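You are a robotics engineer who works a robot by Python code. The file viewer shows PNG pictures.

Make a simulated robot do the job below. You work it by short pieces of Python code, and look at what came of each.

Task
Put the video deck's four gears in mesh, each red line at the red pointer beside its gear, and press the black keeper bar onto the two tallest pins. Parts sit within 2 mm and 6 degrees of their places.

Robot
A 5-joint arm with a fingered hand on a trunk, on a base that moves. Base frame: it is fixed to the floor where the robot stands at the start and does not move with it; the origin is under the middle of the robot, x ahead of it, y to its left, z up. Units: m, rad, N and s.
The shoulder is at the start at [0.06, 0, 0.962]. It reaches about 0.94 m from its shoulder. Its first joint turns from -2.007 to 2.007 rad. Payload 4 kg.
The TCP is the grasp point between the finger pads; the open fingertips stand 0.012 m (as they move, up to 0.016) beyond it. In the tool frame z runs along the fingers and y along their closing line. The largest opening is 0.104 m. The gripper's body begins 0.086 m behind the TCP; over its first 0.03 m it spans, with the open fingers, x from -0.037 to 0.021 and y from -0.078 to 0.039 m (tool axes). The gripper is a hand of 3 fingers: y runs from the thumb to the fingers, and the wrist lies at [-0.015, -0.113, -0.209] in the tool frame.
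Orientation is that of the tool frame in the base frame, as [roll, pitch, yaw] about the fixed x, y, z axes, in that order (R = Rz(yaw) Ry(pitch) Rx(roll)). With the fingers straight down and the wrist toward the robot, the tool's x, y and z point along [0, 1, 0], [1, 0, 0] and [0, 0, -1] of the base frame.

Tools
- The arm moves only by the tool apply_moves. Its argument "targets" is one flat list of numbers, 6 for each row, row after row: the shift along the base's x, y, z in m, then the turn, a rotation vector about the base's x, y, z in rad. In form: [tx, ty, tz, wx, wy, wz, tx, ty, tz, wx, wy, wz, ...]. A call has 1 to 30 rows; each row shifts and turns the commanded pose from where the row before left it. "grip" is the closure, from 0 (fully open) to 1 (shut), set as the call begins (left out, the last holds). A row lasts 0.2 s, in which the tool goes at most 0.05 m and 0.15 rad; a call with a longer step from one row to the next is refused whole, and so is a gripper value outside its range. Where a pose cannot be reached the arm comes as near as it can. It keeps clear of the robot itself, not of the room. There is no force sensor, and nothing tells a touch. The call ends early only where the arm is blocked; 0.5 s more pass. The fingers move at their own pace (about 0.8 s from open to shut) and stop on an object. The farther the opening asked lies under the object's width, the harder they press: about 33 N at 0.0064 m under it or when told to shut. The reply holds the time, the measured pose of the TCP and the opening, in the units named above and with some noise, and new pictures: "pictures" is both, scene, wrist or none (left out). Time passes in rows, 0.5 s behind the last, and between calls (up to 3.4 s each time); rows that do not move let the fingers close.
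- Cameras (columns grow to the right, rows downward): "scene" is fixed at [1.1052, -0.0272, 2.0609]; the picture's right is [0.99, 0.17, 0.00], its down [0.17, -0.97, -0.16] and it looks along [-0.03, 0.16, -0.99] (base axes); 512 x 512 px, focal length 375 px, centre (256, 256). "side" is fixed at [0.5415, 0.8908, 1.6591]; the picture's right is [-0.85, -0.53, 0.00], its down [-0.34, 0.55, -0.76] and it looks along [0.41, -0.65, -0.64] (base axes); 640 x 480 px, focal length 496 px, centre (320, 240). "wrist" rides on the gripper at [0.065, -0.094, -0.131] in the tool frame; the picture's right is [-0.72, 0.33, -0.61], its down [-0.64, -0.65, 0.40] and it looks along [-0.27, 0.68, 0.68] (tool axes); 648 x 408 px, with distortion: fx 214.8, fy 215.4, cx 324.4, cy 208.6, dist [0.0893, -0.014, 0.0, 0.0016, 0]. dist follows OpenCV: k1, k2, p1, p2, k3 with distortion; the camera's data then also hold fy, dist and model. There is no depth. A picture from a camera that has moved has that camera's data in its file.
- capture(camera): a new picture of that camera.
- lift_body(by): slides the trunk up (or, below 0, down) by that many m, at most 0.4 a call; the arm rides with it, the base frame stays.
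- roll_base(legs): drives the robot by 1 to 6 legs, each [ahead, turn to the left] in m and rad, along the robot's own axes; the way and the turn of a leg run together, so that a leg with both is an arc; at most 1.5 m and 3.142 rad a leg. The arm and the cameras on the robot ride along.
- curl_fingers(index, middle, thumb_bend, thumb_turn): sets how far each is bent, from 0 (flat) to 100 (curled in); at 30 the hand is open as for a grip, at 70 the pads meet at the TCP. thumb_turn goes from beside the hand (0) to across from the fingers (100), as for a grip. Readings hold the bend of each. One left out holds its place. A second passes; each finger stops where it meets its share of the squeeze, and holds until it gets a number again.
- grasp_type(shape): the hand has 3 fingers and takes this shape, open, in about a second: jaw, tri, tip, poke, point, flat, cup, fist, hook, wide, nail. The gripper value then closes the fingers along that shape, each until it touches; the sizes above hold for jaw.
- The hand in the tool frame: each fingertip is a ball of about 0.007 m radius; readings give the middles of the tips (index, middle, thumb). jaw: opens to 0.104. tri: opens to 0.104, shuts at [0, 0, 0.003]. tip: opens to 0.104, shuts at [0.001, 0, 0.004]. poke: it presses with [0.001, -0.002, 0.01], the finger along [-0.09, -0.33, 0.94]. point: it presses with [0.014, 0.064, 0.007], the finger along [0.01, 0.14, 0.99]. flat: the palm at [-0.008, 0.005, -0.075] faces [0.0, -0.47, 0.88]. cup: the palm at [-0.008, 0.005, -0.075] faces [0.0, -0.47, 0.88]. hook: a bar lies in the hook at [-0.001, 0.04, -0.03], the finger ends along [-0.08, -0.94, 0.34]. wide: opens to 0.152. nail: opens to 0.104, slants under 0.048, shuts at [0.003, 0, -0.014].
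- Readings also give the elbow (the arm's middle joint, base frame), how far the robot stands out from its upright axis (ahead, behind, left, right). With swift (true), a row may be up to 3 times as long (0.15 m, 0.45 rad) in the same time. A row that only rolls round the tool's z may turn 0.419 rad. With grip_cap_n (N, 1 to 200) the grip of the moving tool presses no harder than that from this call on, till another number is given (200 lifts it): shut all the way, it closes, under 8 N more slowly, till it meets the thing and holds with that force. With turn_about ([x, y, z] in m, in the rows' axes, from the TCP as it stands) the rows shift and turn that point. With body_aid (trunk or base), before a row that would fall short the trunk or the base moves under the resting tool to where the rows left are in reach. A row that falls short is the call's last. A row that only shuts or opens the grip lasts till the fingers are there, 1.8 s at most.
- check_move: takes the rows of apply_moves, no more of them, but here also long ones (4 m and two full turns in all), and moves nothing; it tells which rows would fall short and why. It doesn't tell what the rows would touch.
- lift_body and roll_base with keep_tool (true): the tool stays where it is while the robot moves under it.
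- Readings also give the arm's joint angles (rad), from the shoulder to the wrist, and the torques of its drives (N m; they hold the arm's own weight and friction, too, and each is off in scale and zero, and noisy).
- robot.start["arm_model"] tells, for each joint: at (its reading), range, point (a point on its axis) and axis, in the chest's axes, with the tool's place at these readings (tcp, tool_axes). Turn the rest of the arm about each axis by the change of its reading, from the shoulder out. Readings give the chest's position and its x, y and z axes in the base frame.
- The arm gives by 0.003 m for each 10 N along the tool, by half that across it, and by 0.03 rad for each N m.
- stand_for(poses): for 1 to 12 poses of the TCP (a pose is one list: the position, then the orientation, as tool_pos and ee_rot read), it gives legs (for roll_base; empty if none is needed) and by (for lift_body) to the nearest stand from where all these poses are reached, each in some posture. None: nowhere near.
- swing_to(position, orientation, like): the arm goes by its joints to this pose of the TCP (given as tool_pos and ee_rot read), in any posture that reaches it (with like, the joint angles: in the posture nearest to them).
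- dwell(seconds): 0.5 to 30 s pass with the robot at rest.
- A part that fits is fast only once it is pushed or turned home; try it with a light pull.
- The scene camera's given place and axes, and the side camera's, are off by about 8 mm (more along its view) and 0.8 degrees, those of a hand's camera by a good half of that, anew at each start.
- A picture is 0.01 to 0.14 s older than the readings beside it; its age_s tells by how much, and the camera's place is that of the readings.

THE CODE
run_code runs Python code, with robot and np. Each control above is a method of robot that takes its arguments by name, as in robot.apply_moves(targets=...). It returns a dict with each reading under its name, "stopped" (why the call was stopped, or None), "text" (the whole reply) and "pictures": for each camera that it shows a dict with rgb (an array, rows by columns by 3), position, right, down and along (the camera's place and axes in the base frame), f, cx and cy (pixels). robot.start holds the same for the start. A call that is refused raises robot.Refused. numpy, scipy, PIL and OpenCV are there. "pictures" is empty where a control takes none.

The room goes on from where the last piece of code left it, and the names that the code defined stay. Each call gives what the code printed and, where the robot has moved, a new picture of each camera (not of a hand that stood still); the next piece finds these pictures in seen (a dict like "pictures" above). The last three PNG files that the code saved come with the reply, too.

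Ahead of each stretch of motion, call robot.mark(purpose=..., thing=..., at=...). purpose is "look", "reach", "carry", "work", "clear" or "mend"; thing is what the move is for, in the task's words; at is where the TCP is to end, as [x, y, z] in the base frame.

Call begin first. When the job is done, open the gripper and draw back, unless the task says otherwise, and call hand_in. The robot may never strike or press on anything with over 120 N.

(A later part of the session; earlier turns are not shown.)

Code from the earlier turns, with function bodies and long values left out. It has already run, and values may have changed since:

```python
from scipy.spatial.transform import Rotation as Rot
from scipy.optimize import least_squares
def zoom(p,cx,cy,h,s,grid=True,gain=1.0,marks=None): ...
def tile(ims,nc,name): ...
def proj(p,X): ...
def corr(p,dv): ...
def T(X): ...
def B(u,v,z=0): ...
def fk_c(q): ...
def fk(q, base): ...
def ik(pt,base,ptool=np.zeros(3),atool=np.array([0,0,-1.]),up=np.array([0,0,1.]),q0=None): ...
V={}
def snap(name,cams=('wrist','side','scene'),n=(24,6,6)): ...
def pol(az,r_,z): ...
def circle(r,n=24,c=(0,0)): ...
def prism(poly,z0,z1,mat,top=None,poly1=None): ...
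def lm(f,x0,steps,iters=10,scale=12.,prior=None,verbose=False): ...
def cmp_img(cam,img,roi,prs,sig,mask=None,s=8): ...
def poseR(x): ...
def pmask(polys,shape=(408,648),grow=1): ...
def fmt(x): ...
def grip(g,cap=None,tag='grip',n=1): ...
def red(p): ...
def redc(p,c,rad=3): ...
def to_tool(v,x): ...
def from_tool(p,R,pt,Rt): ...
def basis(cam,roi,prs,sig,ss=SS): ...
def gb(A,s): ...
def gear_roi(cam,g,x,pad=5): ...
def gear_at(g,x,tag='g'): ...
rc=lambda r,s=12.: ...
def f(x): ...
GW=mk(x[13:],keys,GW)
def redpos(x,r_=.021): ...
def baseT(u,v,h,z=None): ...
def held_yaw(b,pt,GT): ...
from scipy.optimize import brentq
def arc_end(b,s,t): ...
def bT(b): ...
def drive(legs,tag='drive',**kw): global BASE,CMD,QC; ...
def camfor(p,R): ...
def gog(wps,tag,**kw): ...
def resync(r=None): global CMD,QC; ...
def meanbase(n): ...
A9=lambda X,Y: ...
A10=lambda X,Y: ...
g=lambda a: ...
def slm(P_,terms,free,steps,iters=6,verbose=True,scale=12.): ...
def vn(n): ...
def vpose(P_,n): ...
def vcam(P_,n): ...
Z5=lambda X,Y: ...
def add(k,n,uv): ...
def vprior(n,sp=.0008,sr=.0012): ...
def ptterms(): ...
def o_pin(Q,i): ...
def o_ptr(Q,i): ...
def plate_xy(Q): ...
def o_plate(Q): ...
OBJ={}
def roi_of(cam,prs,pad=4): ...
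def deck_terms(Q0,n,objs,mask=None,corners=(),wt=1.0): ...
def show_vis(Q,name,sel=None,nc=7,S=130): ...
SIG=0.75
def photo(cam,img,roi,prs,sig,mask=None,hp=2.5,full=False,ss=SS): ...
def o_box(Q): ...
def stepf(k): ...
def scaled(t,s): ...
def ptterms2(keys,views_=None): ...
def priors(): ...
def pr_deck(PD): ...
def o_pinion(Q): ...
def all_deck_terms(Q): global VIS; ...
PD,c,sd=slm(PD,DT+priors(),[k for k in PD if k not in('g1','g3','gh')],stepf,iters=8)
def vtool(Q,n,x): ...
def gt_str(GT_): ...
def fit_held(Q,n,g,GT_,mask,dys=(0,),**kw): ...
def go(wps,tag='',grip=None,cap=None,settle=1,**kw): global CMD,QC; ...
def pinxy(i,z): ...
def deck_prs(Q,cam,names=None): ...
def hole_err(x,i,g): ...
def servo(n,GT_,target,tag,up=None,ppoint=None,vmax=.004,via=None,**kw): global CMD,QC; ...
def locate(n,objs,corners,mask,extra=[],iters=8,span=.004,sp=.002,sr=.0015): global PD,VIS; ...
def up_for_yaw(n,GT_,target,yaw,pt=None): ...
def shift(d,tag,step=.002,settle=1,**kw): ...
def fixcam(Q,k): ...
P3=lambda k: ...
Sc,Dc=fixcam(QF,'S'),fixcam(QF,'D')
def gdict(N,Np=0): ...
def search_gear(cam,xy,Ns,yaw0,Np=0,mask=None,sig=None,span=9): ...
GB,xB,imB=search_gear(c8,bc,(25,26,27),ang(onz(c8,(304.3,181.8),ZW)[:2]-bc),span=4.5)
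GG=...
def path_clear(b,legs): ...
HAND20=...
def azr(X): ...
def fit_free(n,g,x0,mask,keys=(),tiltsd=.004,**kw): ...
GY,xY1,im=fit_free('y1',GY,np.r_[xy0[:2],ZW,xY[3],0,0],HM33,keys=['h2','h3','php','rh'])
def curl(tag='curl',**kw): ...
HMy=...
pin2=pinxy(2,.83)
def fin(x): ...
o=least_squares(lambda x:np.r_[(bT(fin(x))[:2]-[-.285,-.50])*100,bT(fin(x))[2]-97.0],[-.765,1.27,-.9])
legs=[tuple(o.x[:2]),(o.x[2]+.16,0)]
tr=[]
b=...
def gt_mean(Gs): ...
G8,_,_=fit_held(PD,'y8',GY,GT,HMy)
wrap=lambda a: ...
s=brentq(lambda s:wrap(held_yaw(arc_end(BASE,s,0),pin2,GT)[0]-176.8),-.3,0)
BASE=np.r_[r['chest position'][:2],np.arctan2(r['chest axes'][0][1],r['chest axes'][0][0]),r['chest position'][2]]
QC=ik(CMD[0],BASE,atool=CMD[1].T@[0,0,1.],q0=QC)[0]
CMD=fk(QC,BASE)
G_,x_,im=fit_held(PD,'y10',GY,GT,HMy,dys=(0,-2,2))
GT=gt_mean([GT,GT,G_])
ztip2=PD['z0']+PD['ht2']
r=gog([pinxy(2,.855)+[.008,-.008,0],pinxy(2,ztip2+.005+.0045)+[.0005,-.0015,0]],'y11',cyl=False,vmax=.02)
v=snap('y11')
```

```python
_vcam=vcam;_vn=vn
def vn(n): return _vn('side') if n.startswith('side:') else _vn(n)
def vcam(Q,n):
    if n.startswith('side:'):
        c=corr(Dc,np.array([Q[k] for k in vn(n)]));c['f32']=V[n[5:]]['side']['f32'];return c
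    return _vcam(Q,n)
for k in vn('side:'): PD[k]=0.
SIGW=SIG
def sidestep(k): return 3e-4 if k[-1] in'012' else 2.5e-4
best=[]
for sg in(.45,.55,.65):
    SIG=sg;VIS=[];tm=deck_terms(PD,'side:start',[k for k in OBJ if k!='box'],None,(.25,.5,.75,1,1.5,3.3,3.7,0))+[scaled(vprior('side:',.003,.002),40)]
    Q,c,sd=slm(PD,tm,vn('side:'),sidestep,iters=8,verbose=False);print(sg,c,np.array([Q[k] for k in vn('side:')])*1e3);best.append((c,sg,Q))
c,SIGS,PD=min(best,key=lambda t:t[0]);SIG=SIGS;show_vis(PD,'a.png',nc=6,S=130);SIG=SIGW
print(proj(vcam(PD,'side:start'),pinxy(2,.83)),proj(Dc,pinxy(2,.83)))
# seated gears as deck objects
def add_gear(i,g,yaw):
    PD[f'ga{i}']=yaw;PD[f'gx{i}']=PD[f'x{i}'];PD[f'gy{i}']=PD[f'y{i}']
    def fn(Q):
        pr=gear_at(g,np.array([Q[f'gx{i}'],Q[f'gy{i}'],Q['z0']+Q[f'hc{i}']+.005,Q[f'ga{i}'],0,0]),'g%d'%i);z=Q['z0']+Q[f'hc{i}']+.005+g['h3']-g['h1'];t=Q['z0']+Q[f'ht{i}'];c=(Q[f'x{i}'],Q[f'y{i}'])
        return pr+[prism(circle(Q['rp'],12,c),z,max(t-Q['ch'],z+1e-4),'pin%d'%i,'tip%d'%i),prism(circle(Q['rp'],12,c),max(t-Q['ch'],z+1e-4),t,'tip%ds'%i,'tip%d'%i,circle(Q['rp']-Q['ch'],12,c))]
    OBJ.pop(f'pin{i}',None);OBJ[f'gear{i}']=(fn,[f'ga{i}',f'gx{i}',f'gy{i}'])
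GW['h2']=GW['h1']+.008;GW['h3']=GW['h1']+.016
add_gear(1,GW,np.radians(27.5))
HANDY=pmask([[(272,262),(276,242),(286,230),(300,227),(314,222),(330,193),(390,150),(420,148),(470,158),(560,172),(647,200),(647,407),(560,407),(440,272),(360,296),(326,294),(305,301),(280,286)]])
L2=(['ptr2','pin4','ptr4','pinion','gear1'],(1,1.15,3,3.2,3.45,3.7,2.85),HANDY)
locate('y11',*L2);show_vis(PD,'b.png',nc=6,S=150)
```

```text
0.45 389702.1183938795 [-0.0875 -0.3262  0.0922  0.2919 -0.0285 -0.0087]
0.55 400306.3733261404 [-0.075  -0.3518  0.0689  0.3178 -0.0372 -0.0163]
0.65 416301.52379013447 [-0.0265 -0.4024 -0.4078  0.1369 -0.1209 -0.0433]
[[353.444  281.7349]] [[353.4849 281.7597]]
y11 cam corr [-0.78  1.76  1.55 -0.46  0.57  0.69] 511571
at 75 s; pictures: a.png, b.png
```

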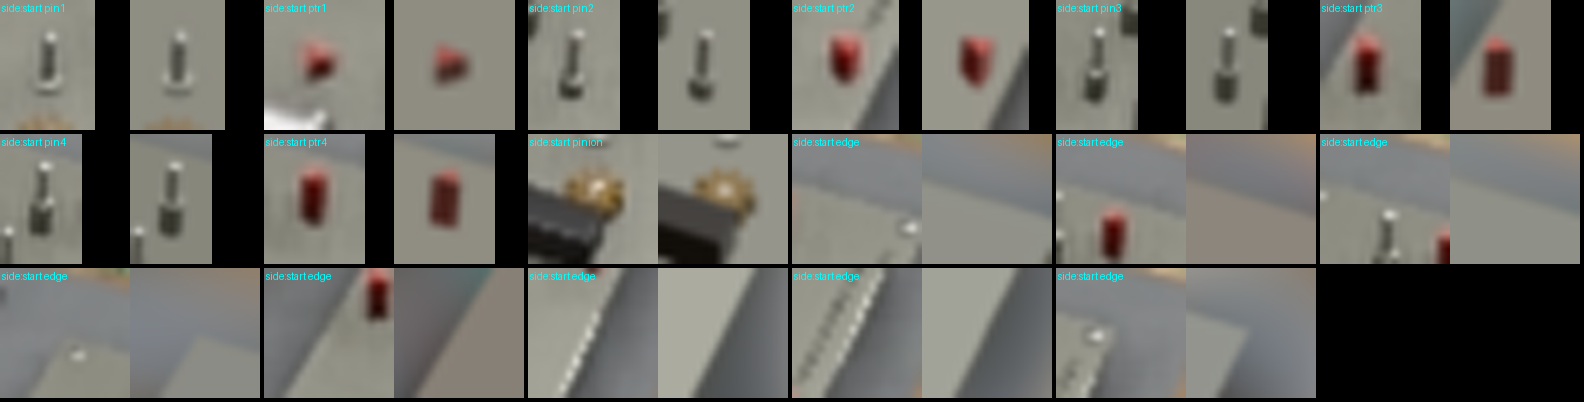

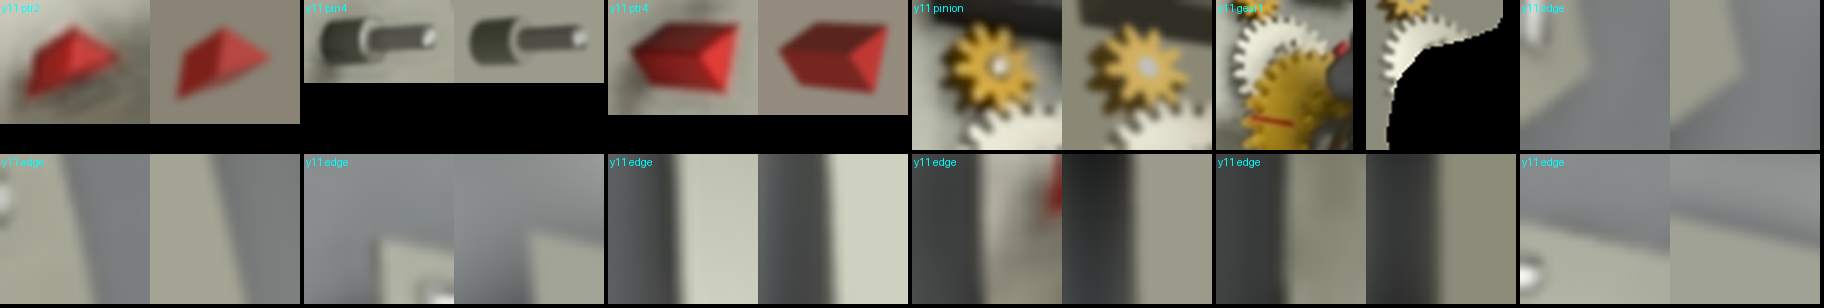

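```python
HMy=pmask([[(297,265),(300,255),(305,247),(305,237),(312,229),(316,218),(330,200),(380,170),(420,200),(420,320),(335,292),(324,283),(313,280),(302,275)]])
def fit_two(n,g,x0,mask,smask,extra_names,ws=3.,model=None,dys=(0,),sig_s=.5):
    model=model or (lambda x:gear_at(g,x))
    cw,cs=vcam(PD,n),vcam(PD,'side:'+n);rw,rs_=roi_of(cw,model(x0),5),roi_of(cs,model(x0),3);ew,es=deck_prs(PD,cw,extra_names),deck_prs(PD,cs,extra_names)
    def f(x):
        M=model(x);return np.r_[photo(cw,cw['f32'],rw,ew+M,SIG,mask),ws*photo(cs,cs['f32'],rs_,es+M,sig_s,smask)] if ws else photo(cw,cw['f32'],rw,ew+M,SIG,mask)
    out=[]
    for dy in dys:
        xx=np.array(x0,float);xx[3]+=np.radians(dy);out.append(lm(f,xx,np.r_[[2e-4]*3,.006,.008,.008],iters=12))
    x,c,sd=min(out,key=lambda t:t[1]);G_=vtool(PD,n,x);print(n,'ws',ws,round(c),fmt(x),gt_str(G_))
    return G_,x,cmp_img(cw,cw['f32'],rw,ew+model(x),SIG,mask,s=int(500/(rw[2]-rw[0])))+cmp_img(cs,cs['f32'],rs_,es+model(x),sig_s,smask,s=int(500/(rs_[2]-rs_[0])))
def smask_for(n,polys_rel,x):
    c=proj(vcam(PD,'side:'+n),x[:3])[0];return pmask([np.array(p)+c for p in polys_rel],shape=(480,640),grow=0)
x0_=from_tool(*vpose(PD,'y11'),*GT);print(proj(vcam(PD,'side:y11'),x0_[:3]))
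SP=[[(-20,-25),(-14,-8),(-10,-4),(-6,-4),(-4,0),(-1,2),(2,1),(3,-3),(8,-4),(10,-8),(20,-25)]]
for ws in(0,2,4):
    G_,x_,im=fit_two('y11',GY,x0_,HMy,smask_for('y11',SP,x0_),['gear1','pin2','pin3','ptr3'],ws,dys=(0,1.5));print(hole_err(x_,2,GY))
tile(im,3,'a.png')
```

```text
[[353.6227 278.4367]]
y11 ws 0 217426 xyz [0.9134 0.1473 0.8396] yaw 177.46 tilt [-0.8  -0.45] tool xyz [-1.51 -2.14 19.51] yaw 27.19 tilt [ 3.74 -1.39]
(array([0.897 , 0.2906]), np.float64(5.925956872969179))
y11 ws 2 411508 xyz [0.9131 0.1472 0.8401] yaw 177.54 tilt [-0.55 -0.36] tool xyz [-1.32 -2.41 18.99] yaw 27.26 tilt [ 3.56 -1.59]
(array([0.5609, 0.1545]), np.float64(6.4238206404280405))
y11 ws 4 679397 xyz [0.9131 0.1471 0.8402] yaw 177.35 tilt [-0.9  -0.18] tool xyz [-1.35 -2.48 18.95] yaw 27.08 tilt [ 3.96 -1.58]
(array([0.5328, 0.0461]), np.float64(6.461854025069741))
at 75 s; pictures: a.png
```

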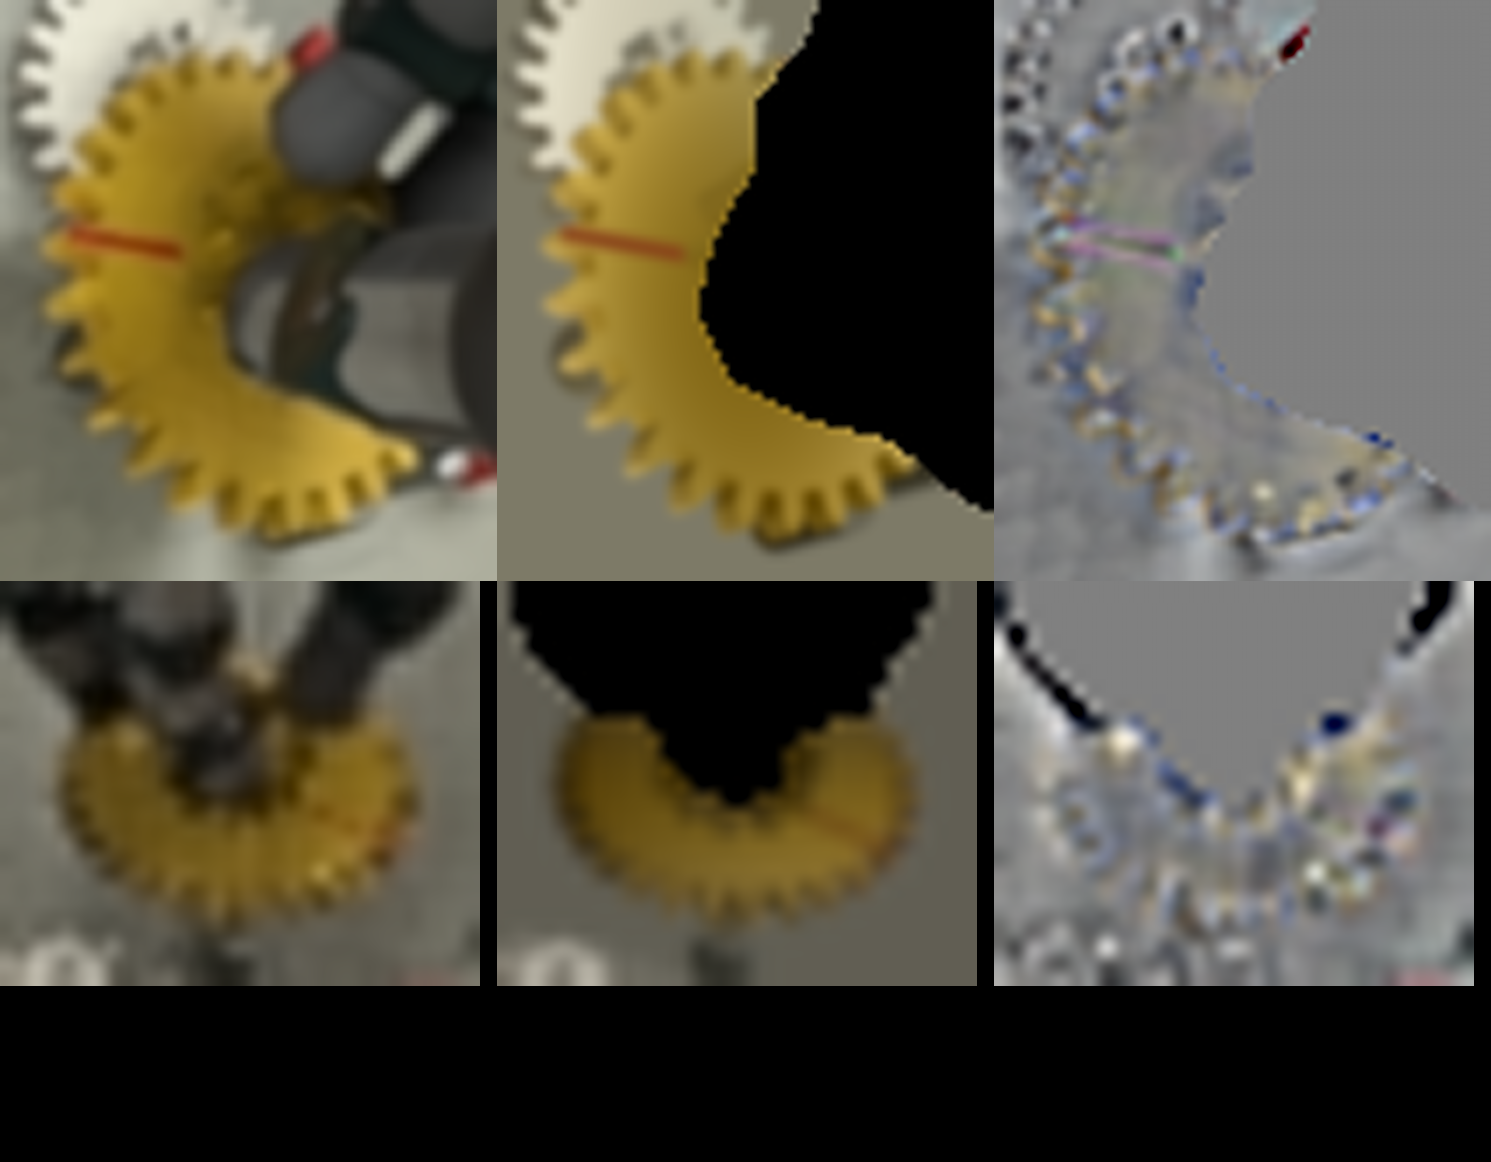

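```python
GT=G_
tg=pinxy(2,ztip2+.005-.0035);u=up_for_yaw('y11',GT,tg,177.1)
r=servo('y11',GT,tg,'y12',up=u,via=[pinxy(2,ztip2+.005+.0015)],vmax=.0025)
v=snap('y12');locate('y12',*L2,span=.003)
x0_=from_tool(*vpose(PD,'y12'),*GT)
G_,x_,im=fit_two('y12',GY,x0_,HMy,smask_for('y12',SP,x0_),['gear1','pin2','pin3','ptr3'],3);print(hole_err(x_,2,GY),hole_err(x0_,2,GY));tile(im,3,'a.png')
```

```text
tilt needed 0.4
  offset seen-commanded mm [-0.36  1.49  2.67] deg [-0.2  -0.2   0.37] yaw will be 177.1
t 76.7 pos [0.9117, 0.1474, 0.8489] T [ 0.0765 -0.0035  0.8489] rot [3.068, 0.037, 2.617] w 0.0045 stopped None
  q [ 0.85   0.398  1.909  0.115 -0.052] tau [ -1.44 -15.96  -7.15  -0.86   0.05] base [0.6271, -0.4076, 1.854] chest [0.6288, -0.4087, 0.9606]
  rows 6 err mm [-0.2 -0.   2.3] by joints [0.5 0.  1.1] rot [ 0.01 -0.31  0.27] tips [[0.0053, 0.0078, 0.0042], [-0.011, 0.0091, 0.0044], [-0.0001, -0.0126, 0.0024]] [69.0, 68.0, 67.0, 100.0]
y12 cam corr [-0.98  0.9   1.27 -1.18  1.84  0.87] 479908
y12 ws 3 510584 xyz [0.9127 0.1469 0.8299] yaw 177.14 tilt [ 1.55 -0.97] tool xyz [-1.2  -1.92 19.02] yaw 27.12 tilt [ 2.24 -1.84]
(array([0.2219, 0.1094]), np.float64(-3.798942134823208)) (array([ 0.0151, -0.5959]), np.float64(-3.7612193593340173))
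at 77 s; pictures: scene, wrist, side, a.png
```

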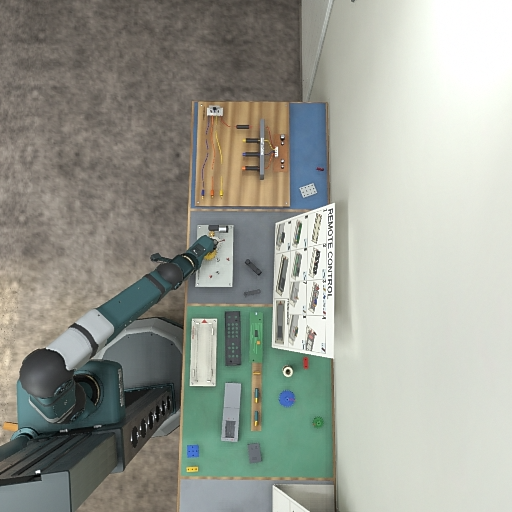

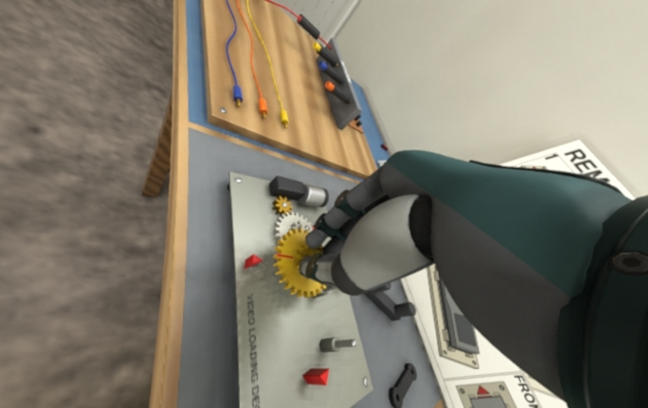

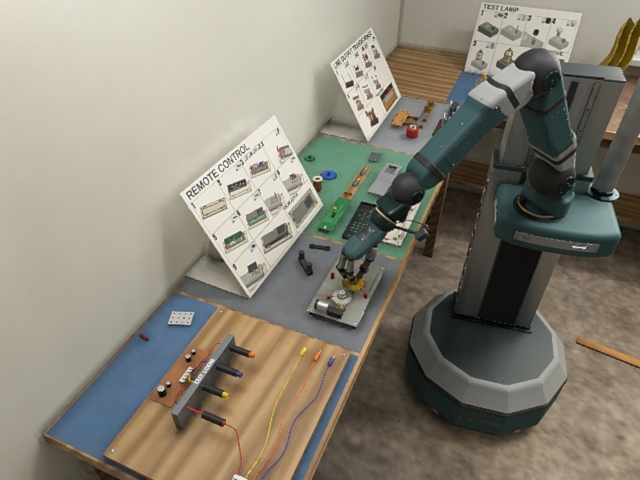

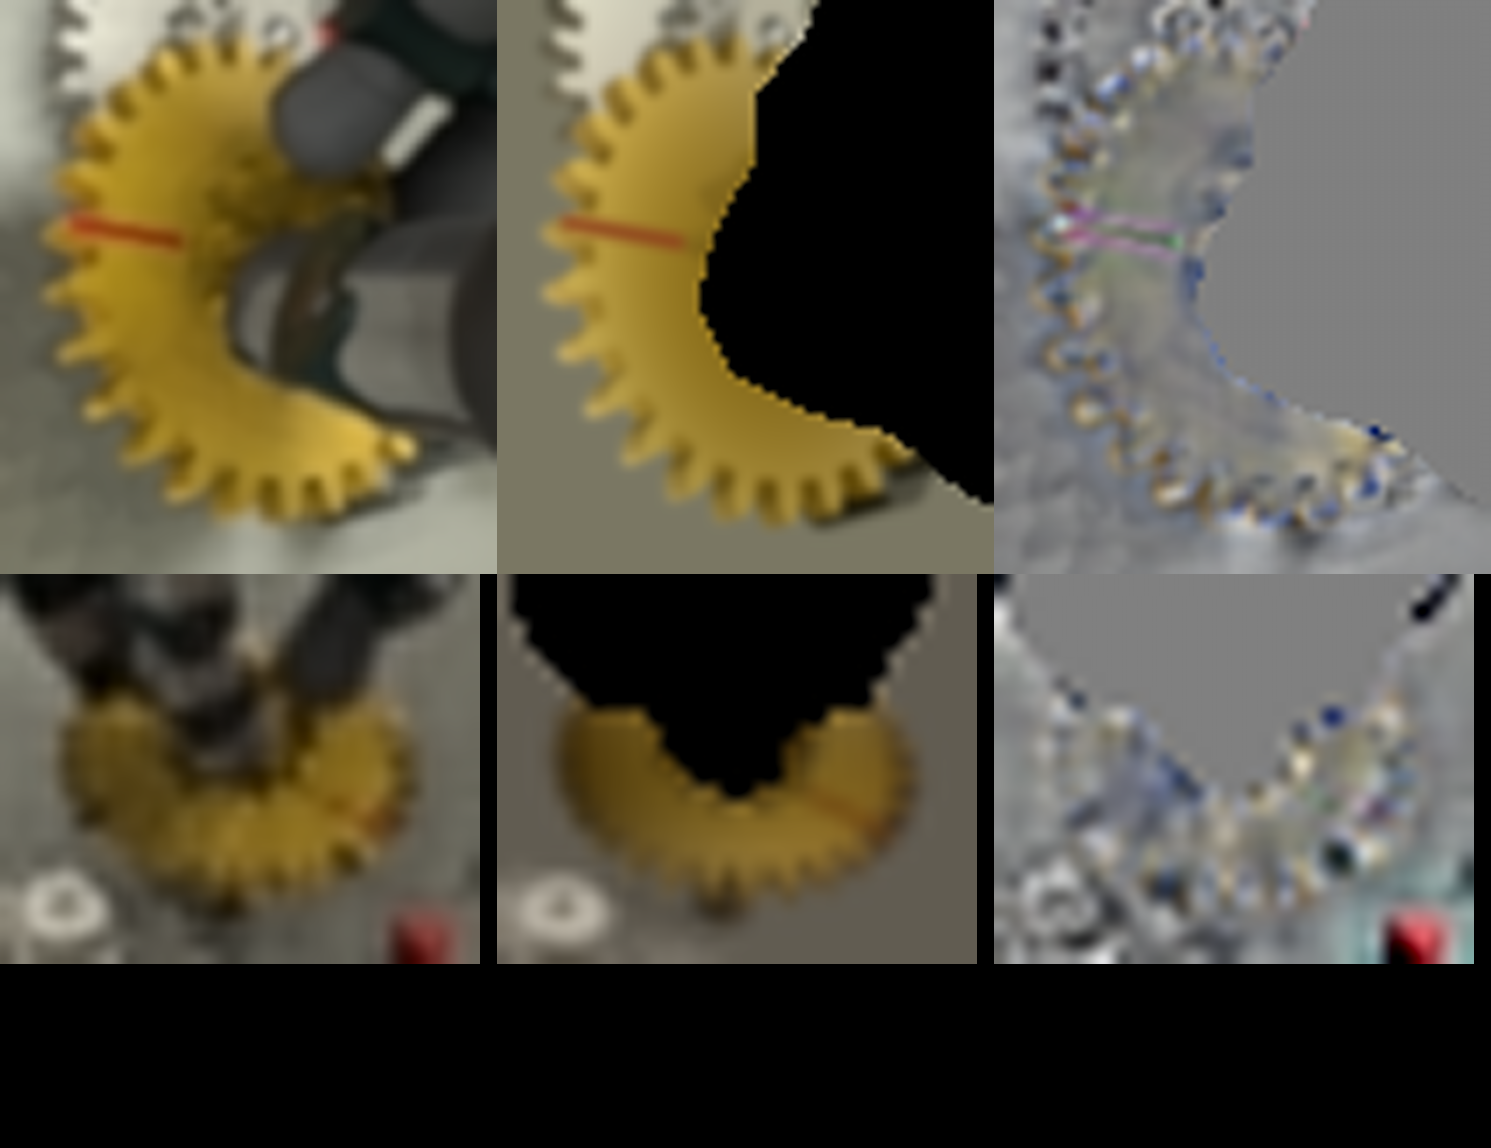

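```python
top=x_[:3]+poseR(x_)@[0,0,.015];dxy=pinxy(2,0)[:2]-top[:2];print(dxy)
zseat=PD['z0']+PD['hc2']+.005
r=go([CMD[0]+np.r_[dxy,-.004],CMD[0]+np.r_[dxy,zseat-x_[2]-.0002]],'y13',atool=CMD[1].T@[0,0,1.],cyl=False,vmax=.003)
v=snap('y13');locate('y13',*L2,span=.003)
x0_=from_tool(*vpose(PD,'y13'),*GT)
G_,x_,im=fit_two('y13',GY,x0_,HMy,smask_for('y13',SP,x0_),['gear1','pin2','pin3','ptr3'],3);print(hole_err(x_,2,GY),x_[2]-zseat);tile(im,3,'a.png')
```

```text
[0.0001 0.0004]
t 78.7 pos [0.9126, 0.1461, 0.8312] T [ 0.0772 -0.0049  0.8312] rot [3.068, 0.037, 2.617] w 0.0045 stopped None
  q [ 0.852  0.429  1.922  0.072 -0.052] tau [ -0.66 -15.15  -6.93  -0.55  -0.01] base [0.6271, -0.4076, 1.854] chest [0.6287, -0.4087, 0.9606]
  rows 9 err mm [ 0.6 -1.8  2.8] by joints [ 1.1 -1.5  1.4] rot [-0.04 -0.28  0.14] tips [[0.0067, 0.0088, 0.0037], [-0.011, 0.0091, 0.0044], [-0.0001, -0.0126, 0.0024]] [68.0, 68.0, 67.0, 100.0]
y13 cam corr [-1.33  1.54  1.86 -1.53  0.89  0.96] 513420
y13 ws 3 894752 xyz [0.913  0.1469 0.8114] yaw 176.18 tilt [-0.07  0.04] tool xyz [-0.94 -1.69 20.24] yaw 26.30 tilt [ 4.1  -1.96]
(array([ 0.442, -0.129]), np.float64(-22.285645752549517)) -0.0005117403667550535
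at 79 s; pictures: scene, wrist, side, a.png
```

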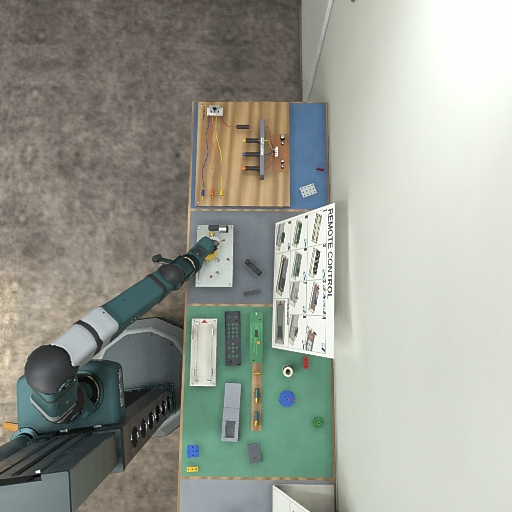

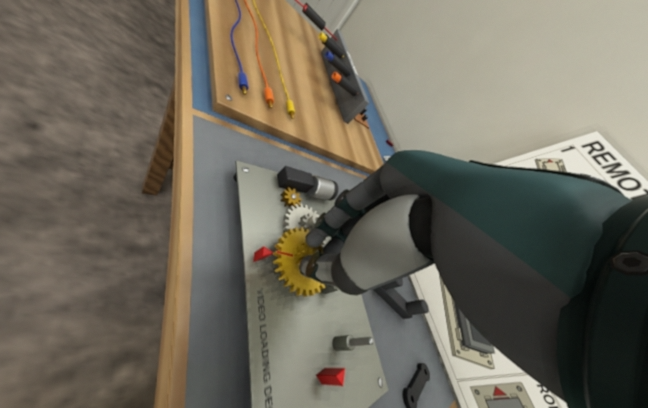

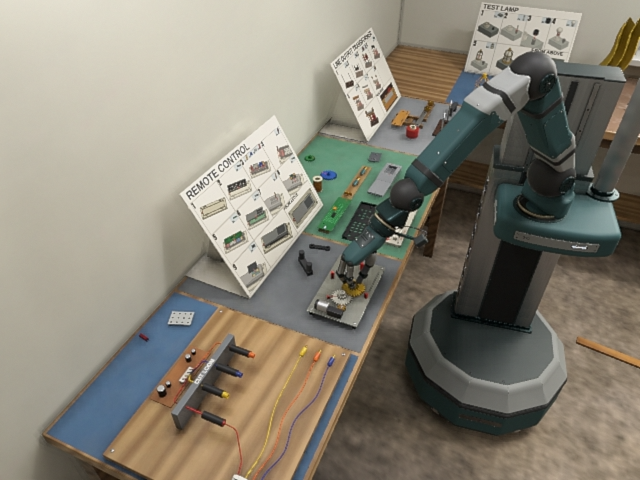

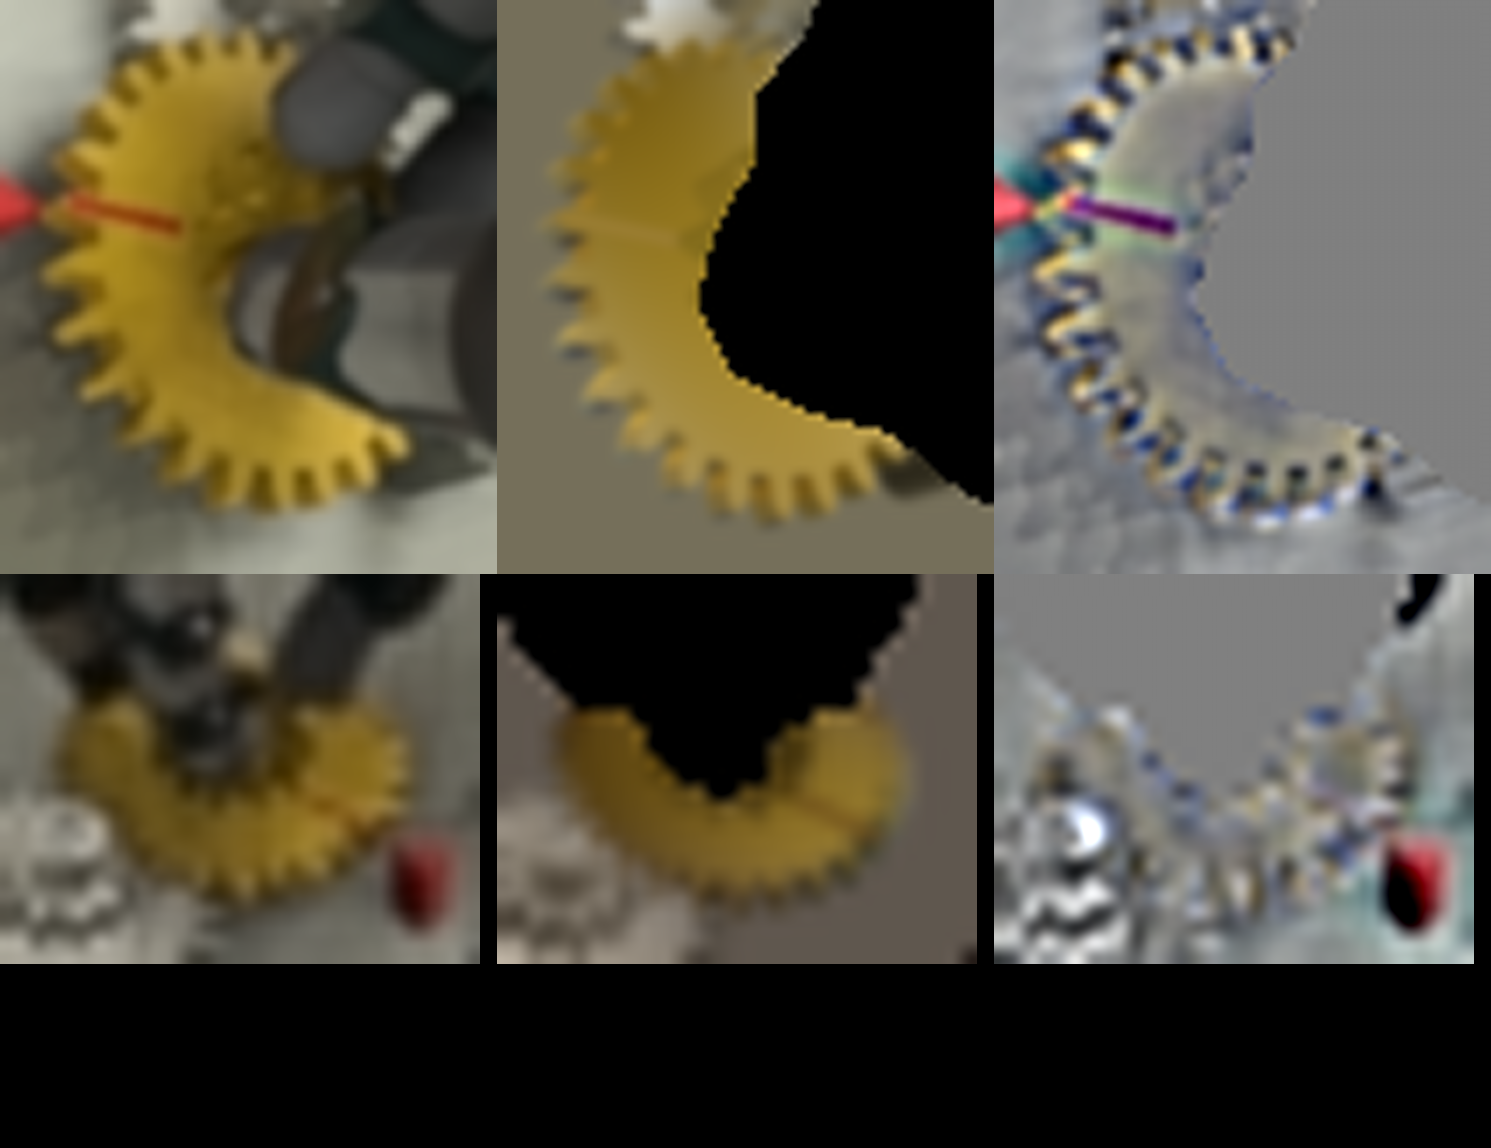

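```python
x0_=np.r_[pinxy(2,zseat),np.radians(176),0,0]
G_,x_,im=fit_two('y13',GY,x0_,HMy,smask_for('y13',SP,x0_),['gear1','pin2','pin3','ptr3','ptr2'],2,dys=(-4,-2.5,-1));print(hole_err(x_,2,GY),x_[2]-zseat);tile(im,3,'a.png')
```

```text
y13 ws 2 490676 xyz [0.9127 0.1475 0.8126] yaw 174.92 tilt [0.9 0.6] tool xyz [-0.4  -1.19 19.09] yaw 24.99 tilt [ 3.54 -2.93]
(array([0.0983, 0.6064]), np.float64(-21.120559702875934)) 0.0006524640901355294
at 79 s; pictures: a.png
```

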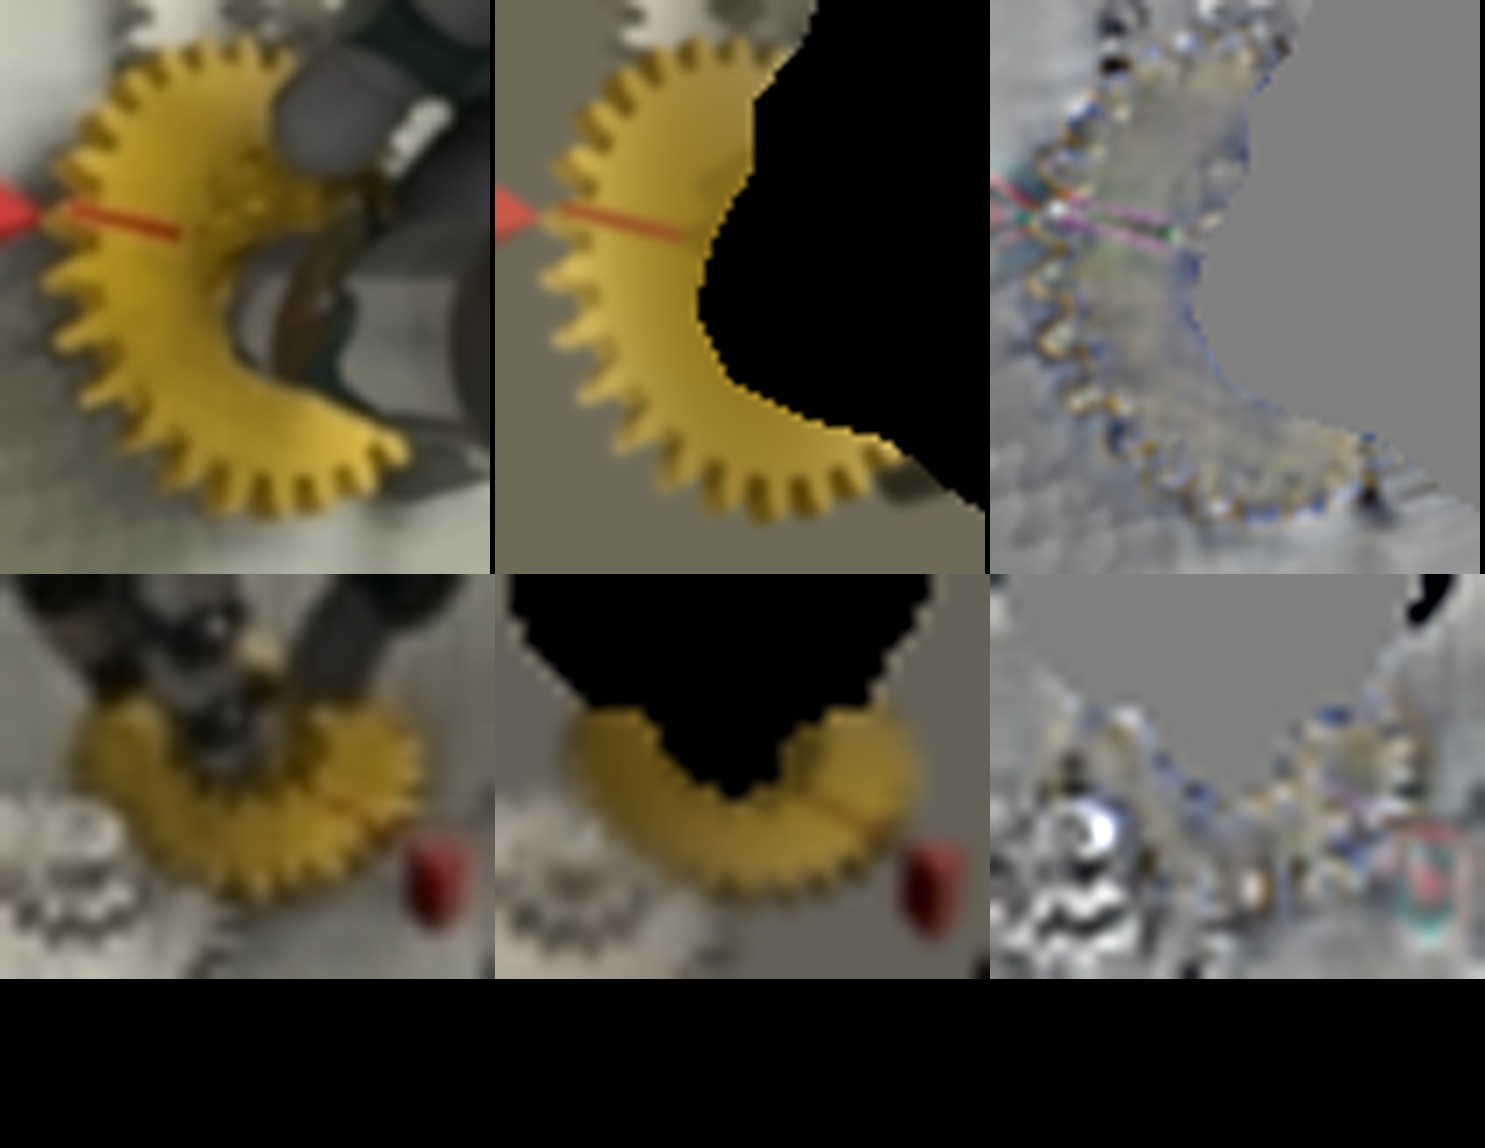

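```python
robot.mark(purpose='clear',thing='yellow gear',at=[0.915,0.135,0.875])
r=grip(0.82)
r=go([CMD[0]+[0,0,.02],CMD[0]+[.012,-.02,.045]],'y14',atool=CMD[1].T@[0,0,1.],cyl=False,vmax=.02)
v=snap('y14');tile([zoom(v['wrist'],265,250,65,7),zoom(v['side'],348,288,26,17)],2,'a.png')
add_gear(2,GY,np.radians(175))
```

```text
t 79.9 pos [0.9127, 0.1458, 0.8314] T [ 0.0773 -0.0052  0.8314] rot [3.068, 0.037, 2.617] w 0.0177 stopped None
  q [ 0.852  0.429  1.922  0.072 -0.052] tau [ -0.85 -15.51  -7.42  -0.81   0.04] base [0.6271, -0.4076, 1.854] chest [0.6287, -0.4088, 0.9606]
  tips [[0.0057, 0.0168, 0.0033], [-0.0107, 0.0173, 0.0033], [-0.0005, -0.0176, 0.003]] [62.0, 63.0, 63.0, 100.0]
t 81.0 pos [0.9236, 0.1272, 0.875] T [ 0.085  -0.0254  0.875 ] rot [3.067, 0.036, 2.579] w 0.0177 stopped None
  q [ 0.887  0.326  1.929  0.166 -0.052] tau [ -0.25 -14.05  -7.81  -0.73   0.02] base [0.6271, -0.4076, 1.854] chest [0.6287, -0.4086, 0.9606]
  rows 4 err mm [-0.4 -0.7  1.6] by joints [ 0.3 -1.1  0.8] rot [ 0.04 -0.34  0.23] tips [[0.0054, 0.0163, 0.0044], [-0.0107, 0.0173, 0.0033], [-0.0005, -0.0176, 0.003]] [63.0, 63.0, 63.0, 100.0]
at 81 s; pictures: scene, wrist, side, a.png
```

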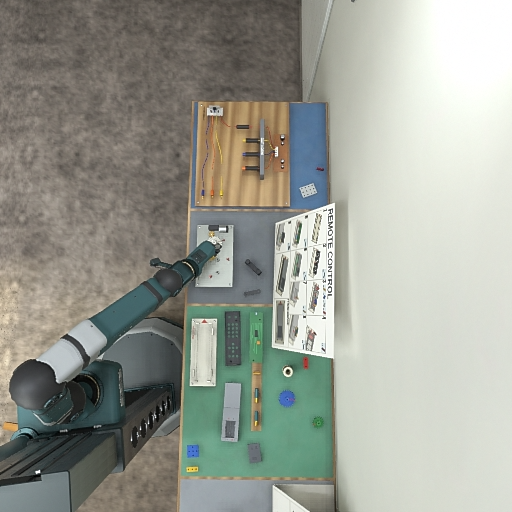

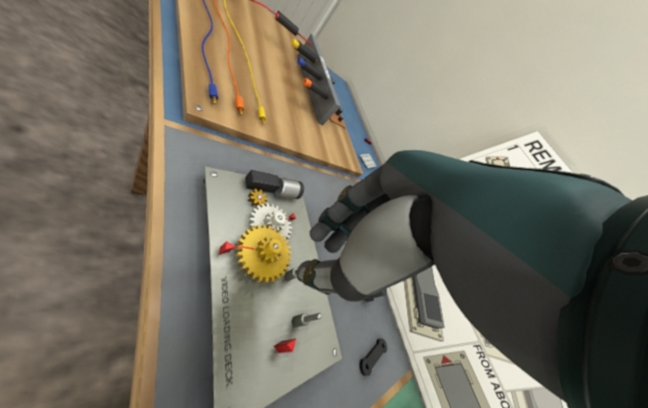

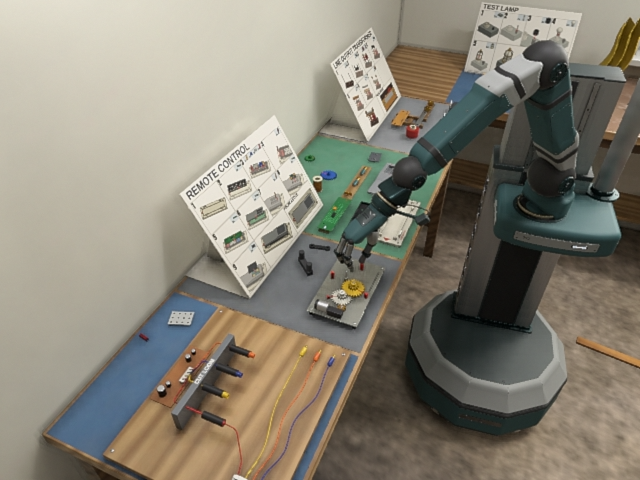

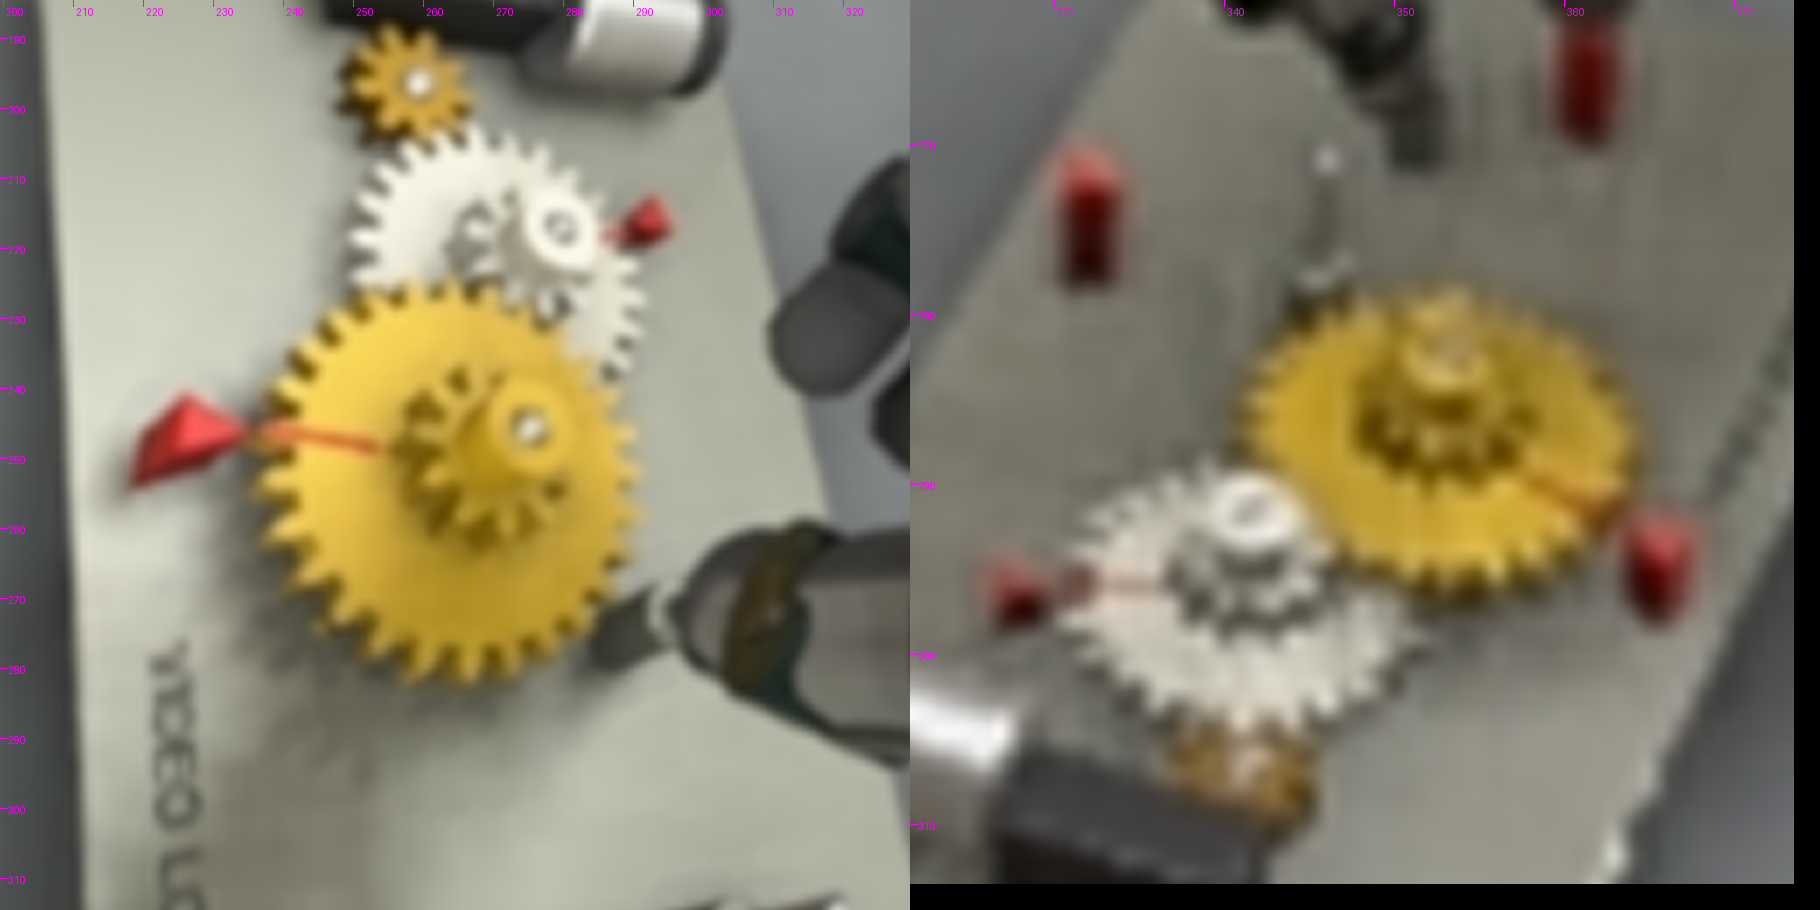

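```python
def fit_seated(n,idx,mask):
    cm=vcam(PD,n)
    for i in idx:
        g={1:GW,2:GY,3:GB,4:GG}[i];zs=PD['z0']+PD[f'hc{i}']+.005
        lower=[k for k in OBJ if k in('pinion','box') or k.startswith('ptr') or (k.startswith('gear') and int(k[4])<i)];higher=[k for k in OBJ if k.startswith('gear') and int(k[4])>i]
        bef=o_plate(PD)+[p for k in sorted(lower,key=lambda k:k.startswith('gear')) for p in OBJ[k][0](PD)];aft=[p for k in higher for p in OBJ[k][0](PD)]
        x0=np.r_[pinxy(i,zs),PD[f'ga{i}'],0,0];roi=gear_roi(cm,g,x0,4)
        x,c,sd=min([lm(lambda x:photo(cm,cm['f32'],roi,bef+gear_at(g,x,'g%d'%i)+aft,SIG,mask),x0+[0,0,0,np.radians(d),0,0],np.r_[[1.5e-4]*3,.005,.006,.006],iters=10) for d in(-1.5,1.5)],key=lambda t:t[1])
        print('gear',i,'off pin mm',((x[:3]-x0[:3])*1e3).round(2),'line-pointer deg',round(wrap(np.degrees(x[3]-PD[f'a{i}'])),2),'tilt',np.degrees(x[4:]).round(2));PD[f'ga{i}']=x[3]
def order_fix():
    global deck_prs
def deck_prs(Q,cam,names=None):
    names=list(OBJ) if names is None else names
    order=sorted(names,key=lambda k:(int(k[4]) if k.startswith('gear') else (0 if k in('pinion','box') else 2.5),-np.linalg.norm(OBJ[k][0](Q)[0][0][:,:2].mean(0)-cam['position'][:2])))
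    return o_plate(Q)+[p for k in order for p in OBJ[k][0](Q)]
gm=pmask([[(236,250),(244,230),(250,206),(270,202),(292,222),(292,262),(280,282),(256,283)]])
locate('y14',['ptr1','ptr2','pin4','ptr4','pinion'],(1,1.15,3,3.2,3.45,3.7,2.85),HAND20*gm,span=.003)
fit_seated('y14',(1,2),HAND20)
robot.mark(purpose='reach',thing='blue gear',at=[1.241,-0.280,0.80])
az,r_=azr(xB);print(az,r_)
r=go([B(.19,-.26,.885),pol(az-1.6,r_-.04,.838)],'b1',grip=0.68,vmax=.045)
v=snap('b1');cm=vcam(PD,'b1');u=proj(cm,xB[:3])[0];tile([zoom(v['wrist'],*u,45,10)],1,'a.png')
```

```text
y14 cam corr [-1.21  0.71  1.77 -0.19  0.1  -0.03] 339230
gear 1 off pin mm [ 0.42 -0.08  0.18] line-pointer deg -0.27 tilt [-0.05  0.52]
gear 2 off pin mm [0.06 0.39 0.11] line-pointer deg -1.01 tilt [-0.53  0.38]
-2.961186253568073 0.6333586985385008
t 84.5 pos [1.2042, -0.301, 0.8399] T [ 0.2919 -0.4936  0.8399] rot [3.14, 0.002, 1.632] w 0.0319 stopped None
  q [ 1.798  0.463  1.808  0.223 -0.007] tau [ -0.58 -16.48  -7.33  -0.82  -0.01] base [0.6271, -0.4076, 1.854] chest [0.6289, -0.4089, 0.9606]
  rows 15 err mm [ 1.  -0.   1.9] by joints [ 1.  -1.   0.5] rot [-0.24 -0.1   0.26] tips [[0.0064, 0.0237, 0.0043], [-0.0121, 0.0242, 0.0036], [0.0002, -0.0243, 0.0032]] [57.0, 57.0, 58.0, 100.0]
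at 84 s; pictures: scene, wrist, side, a.png
```

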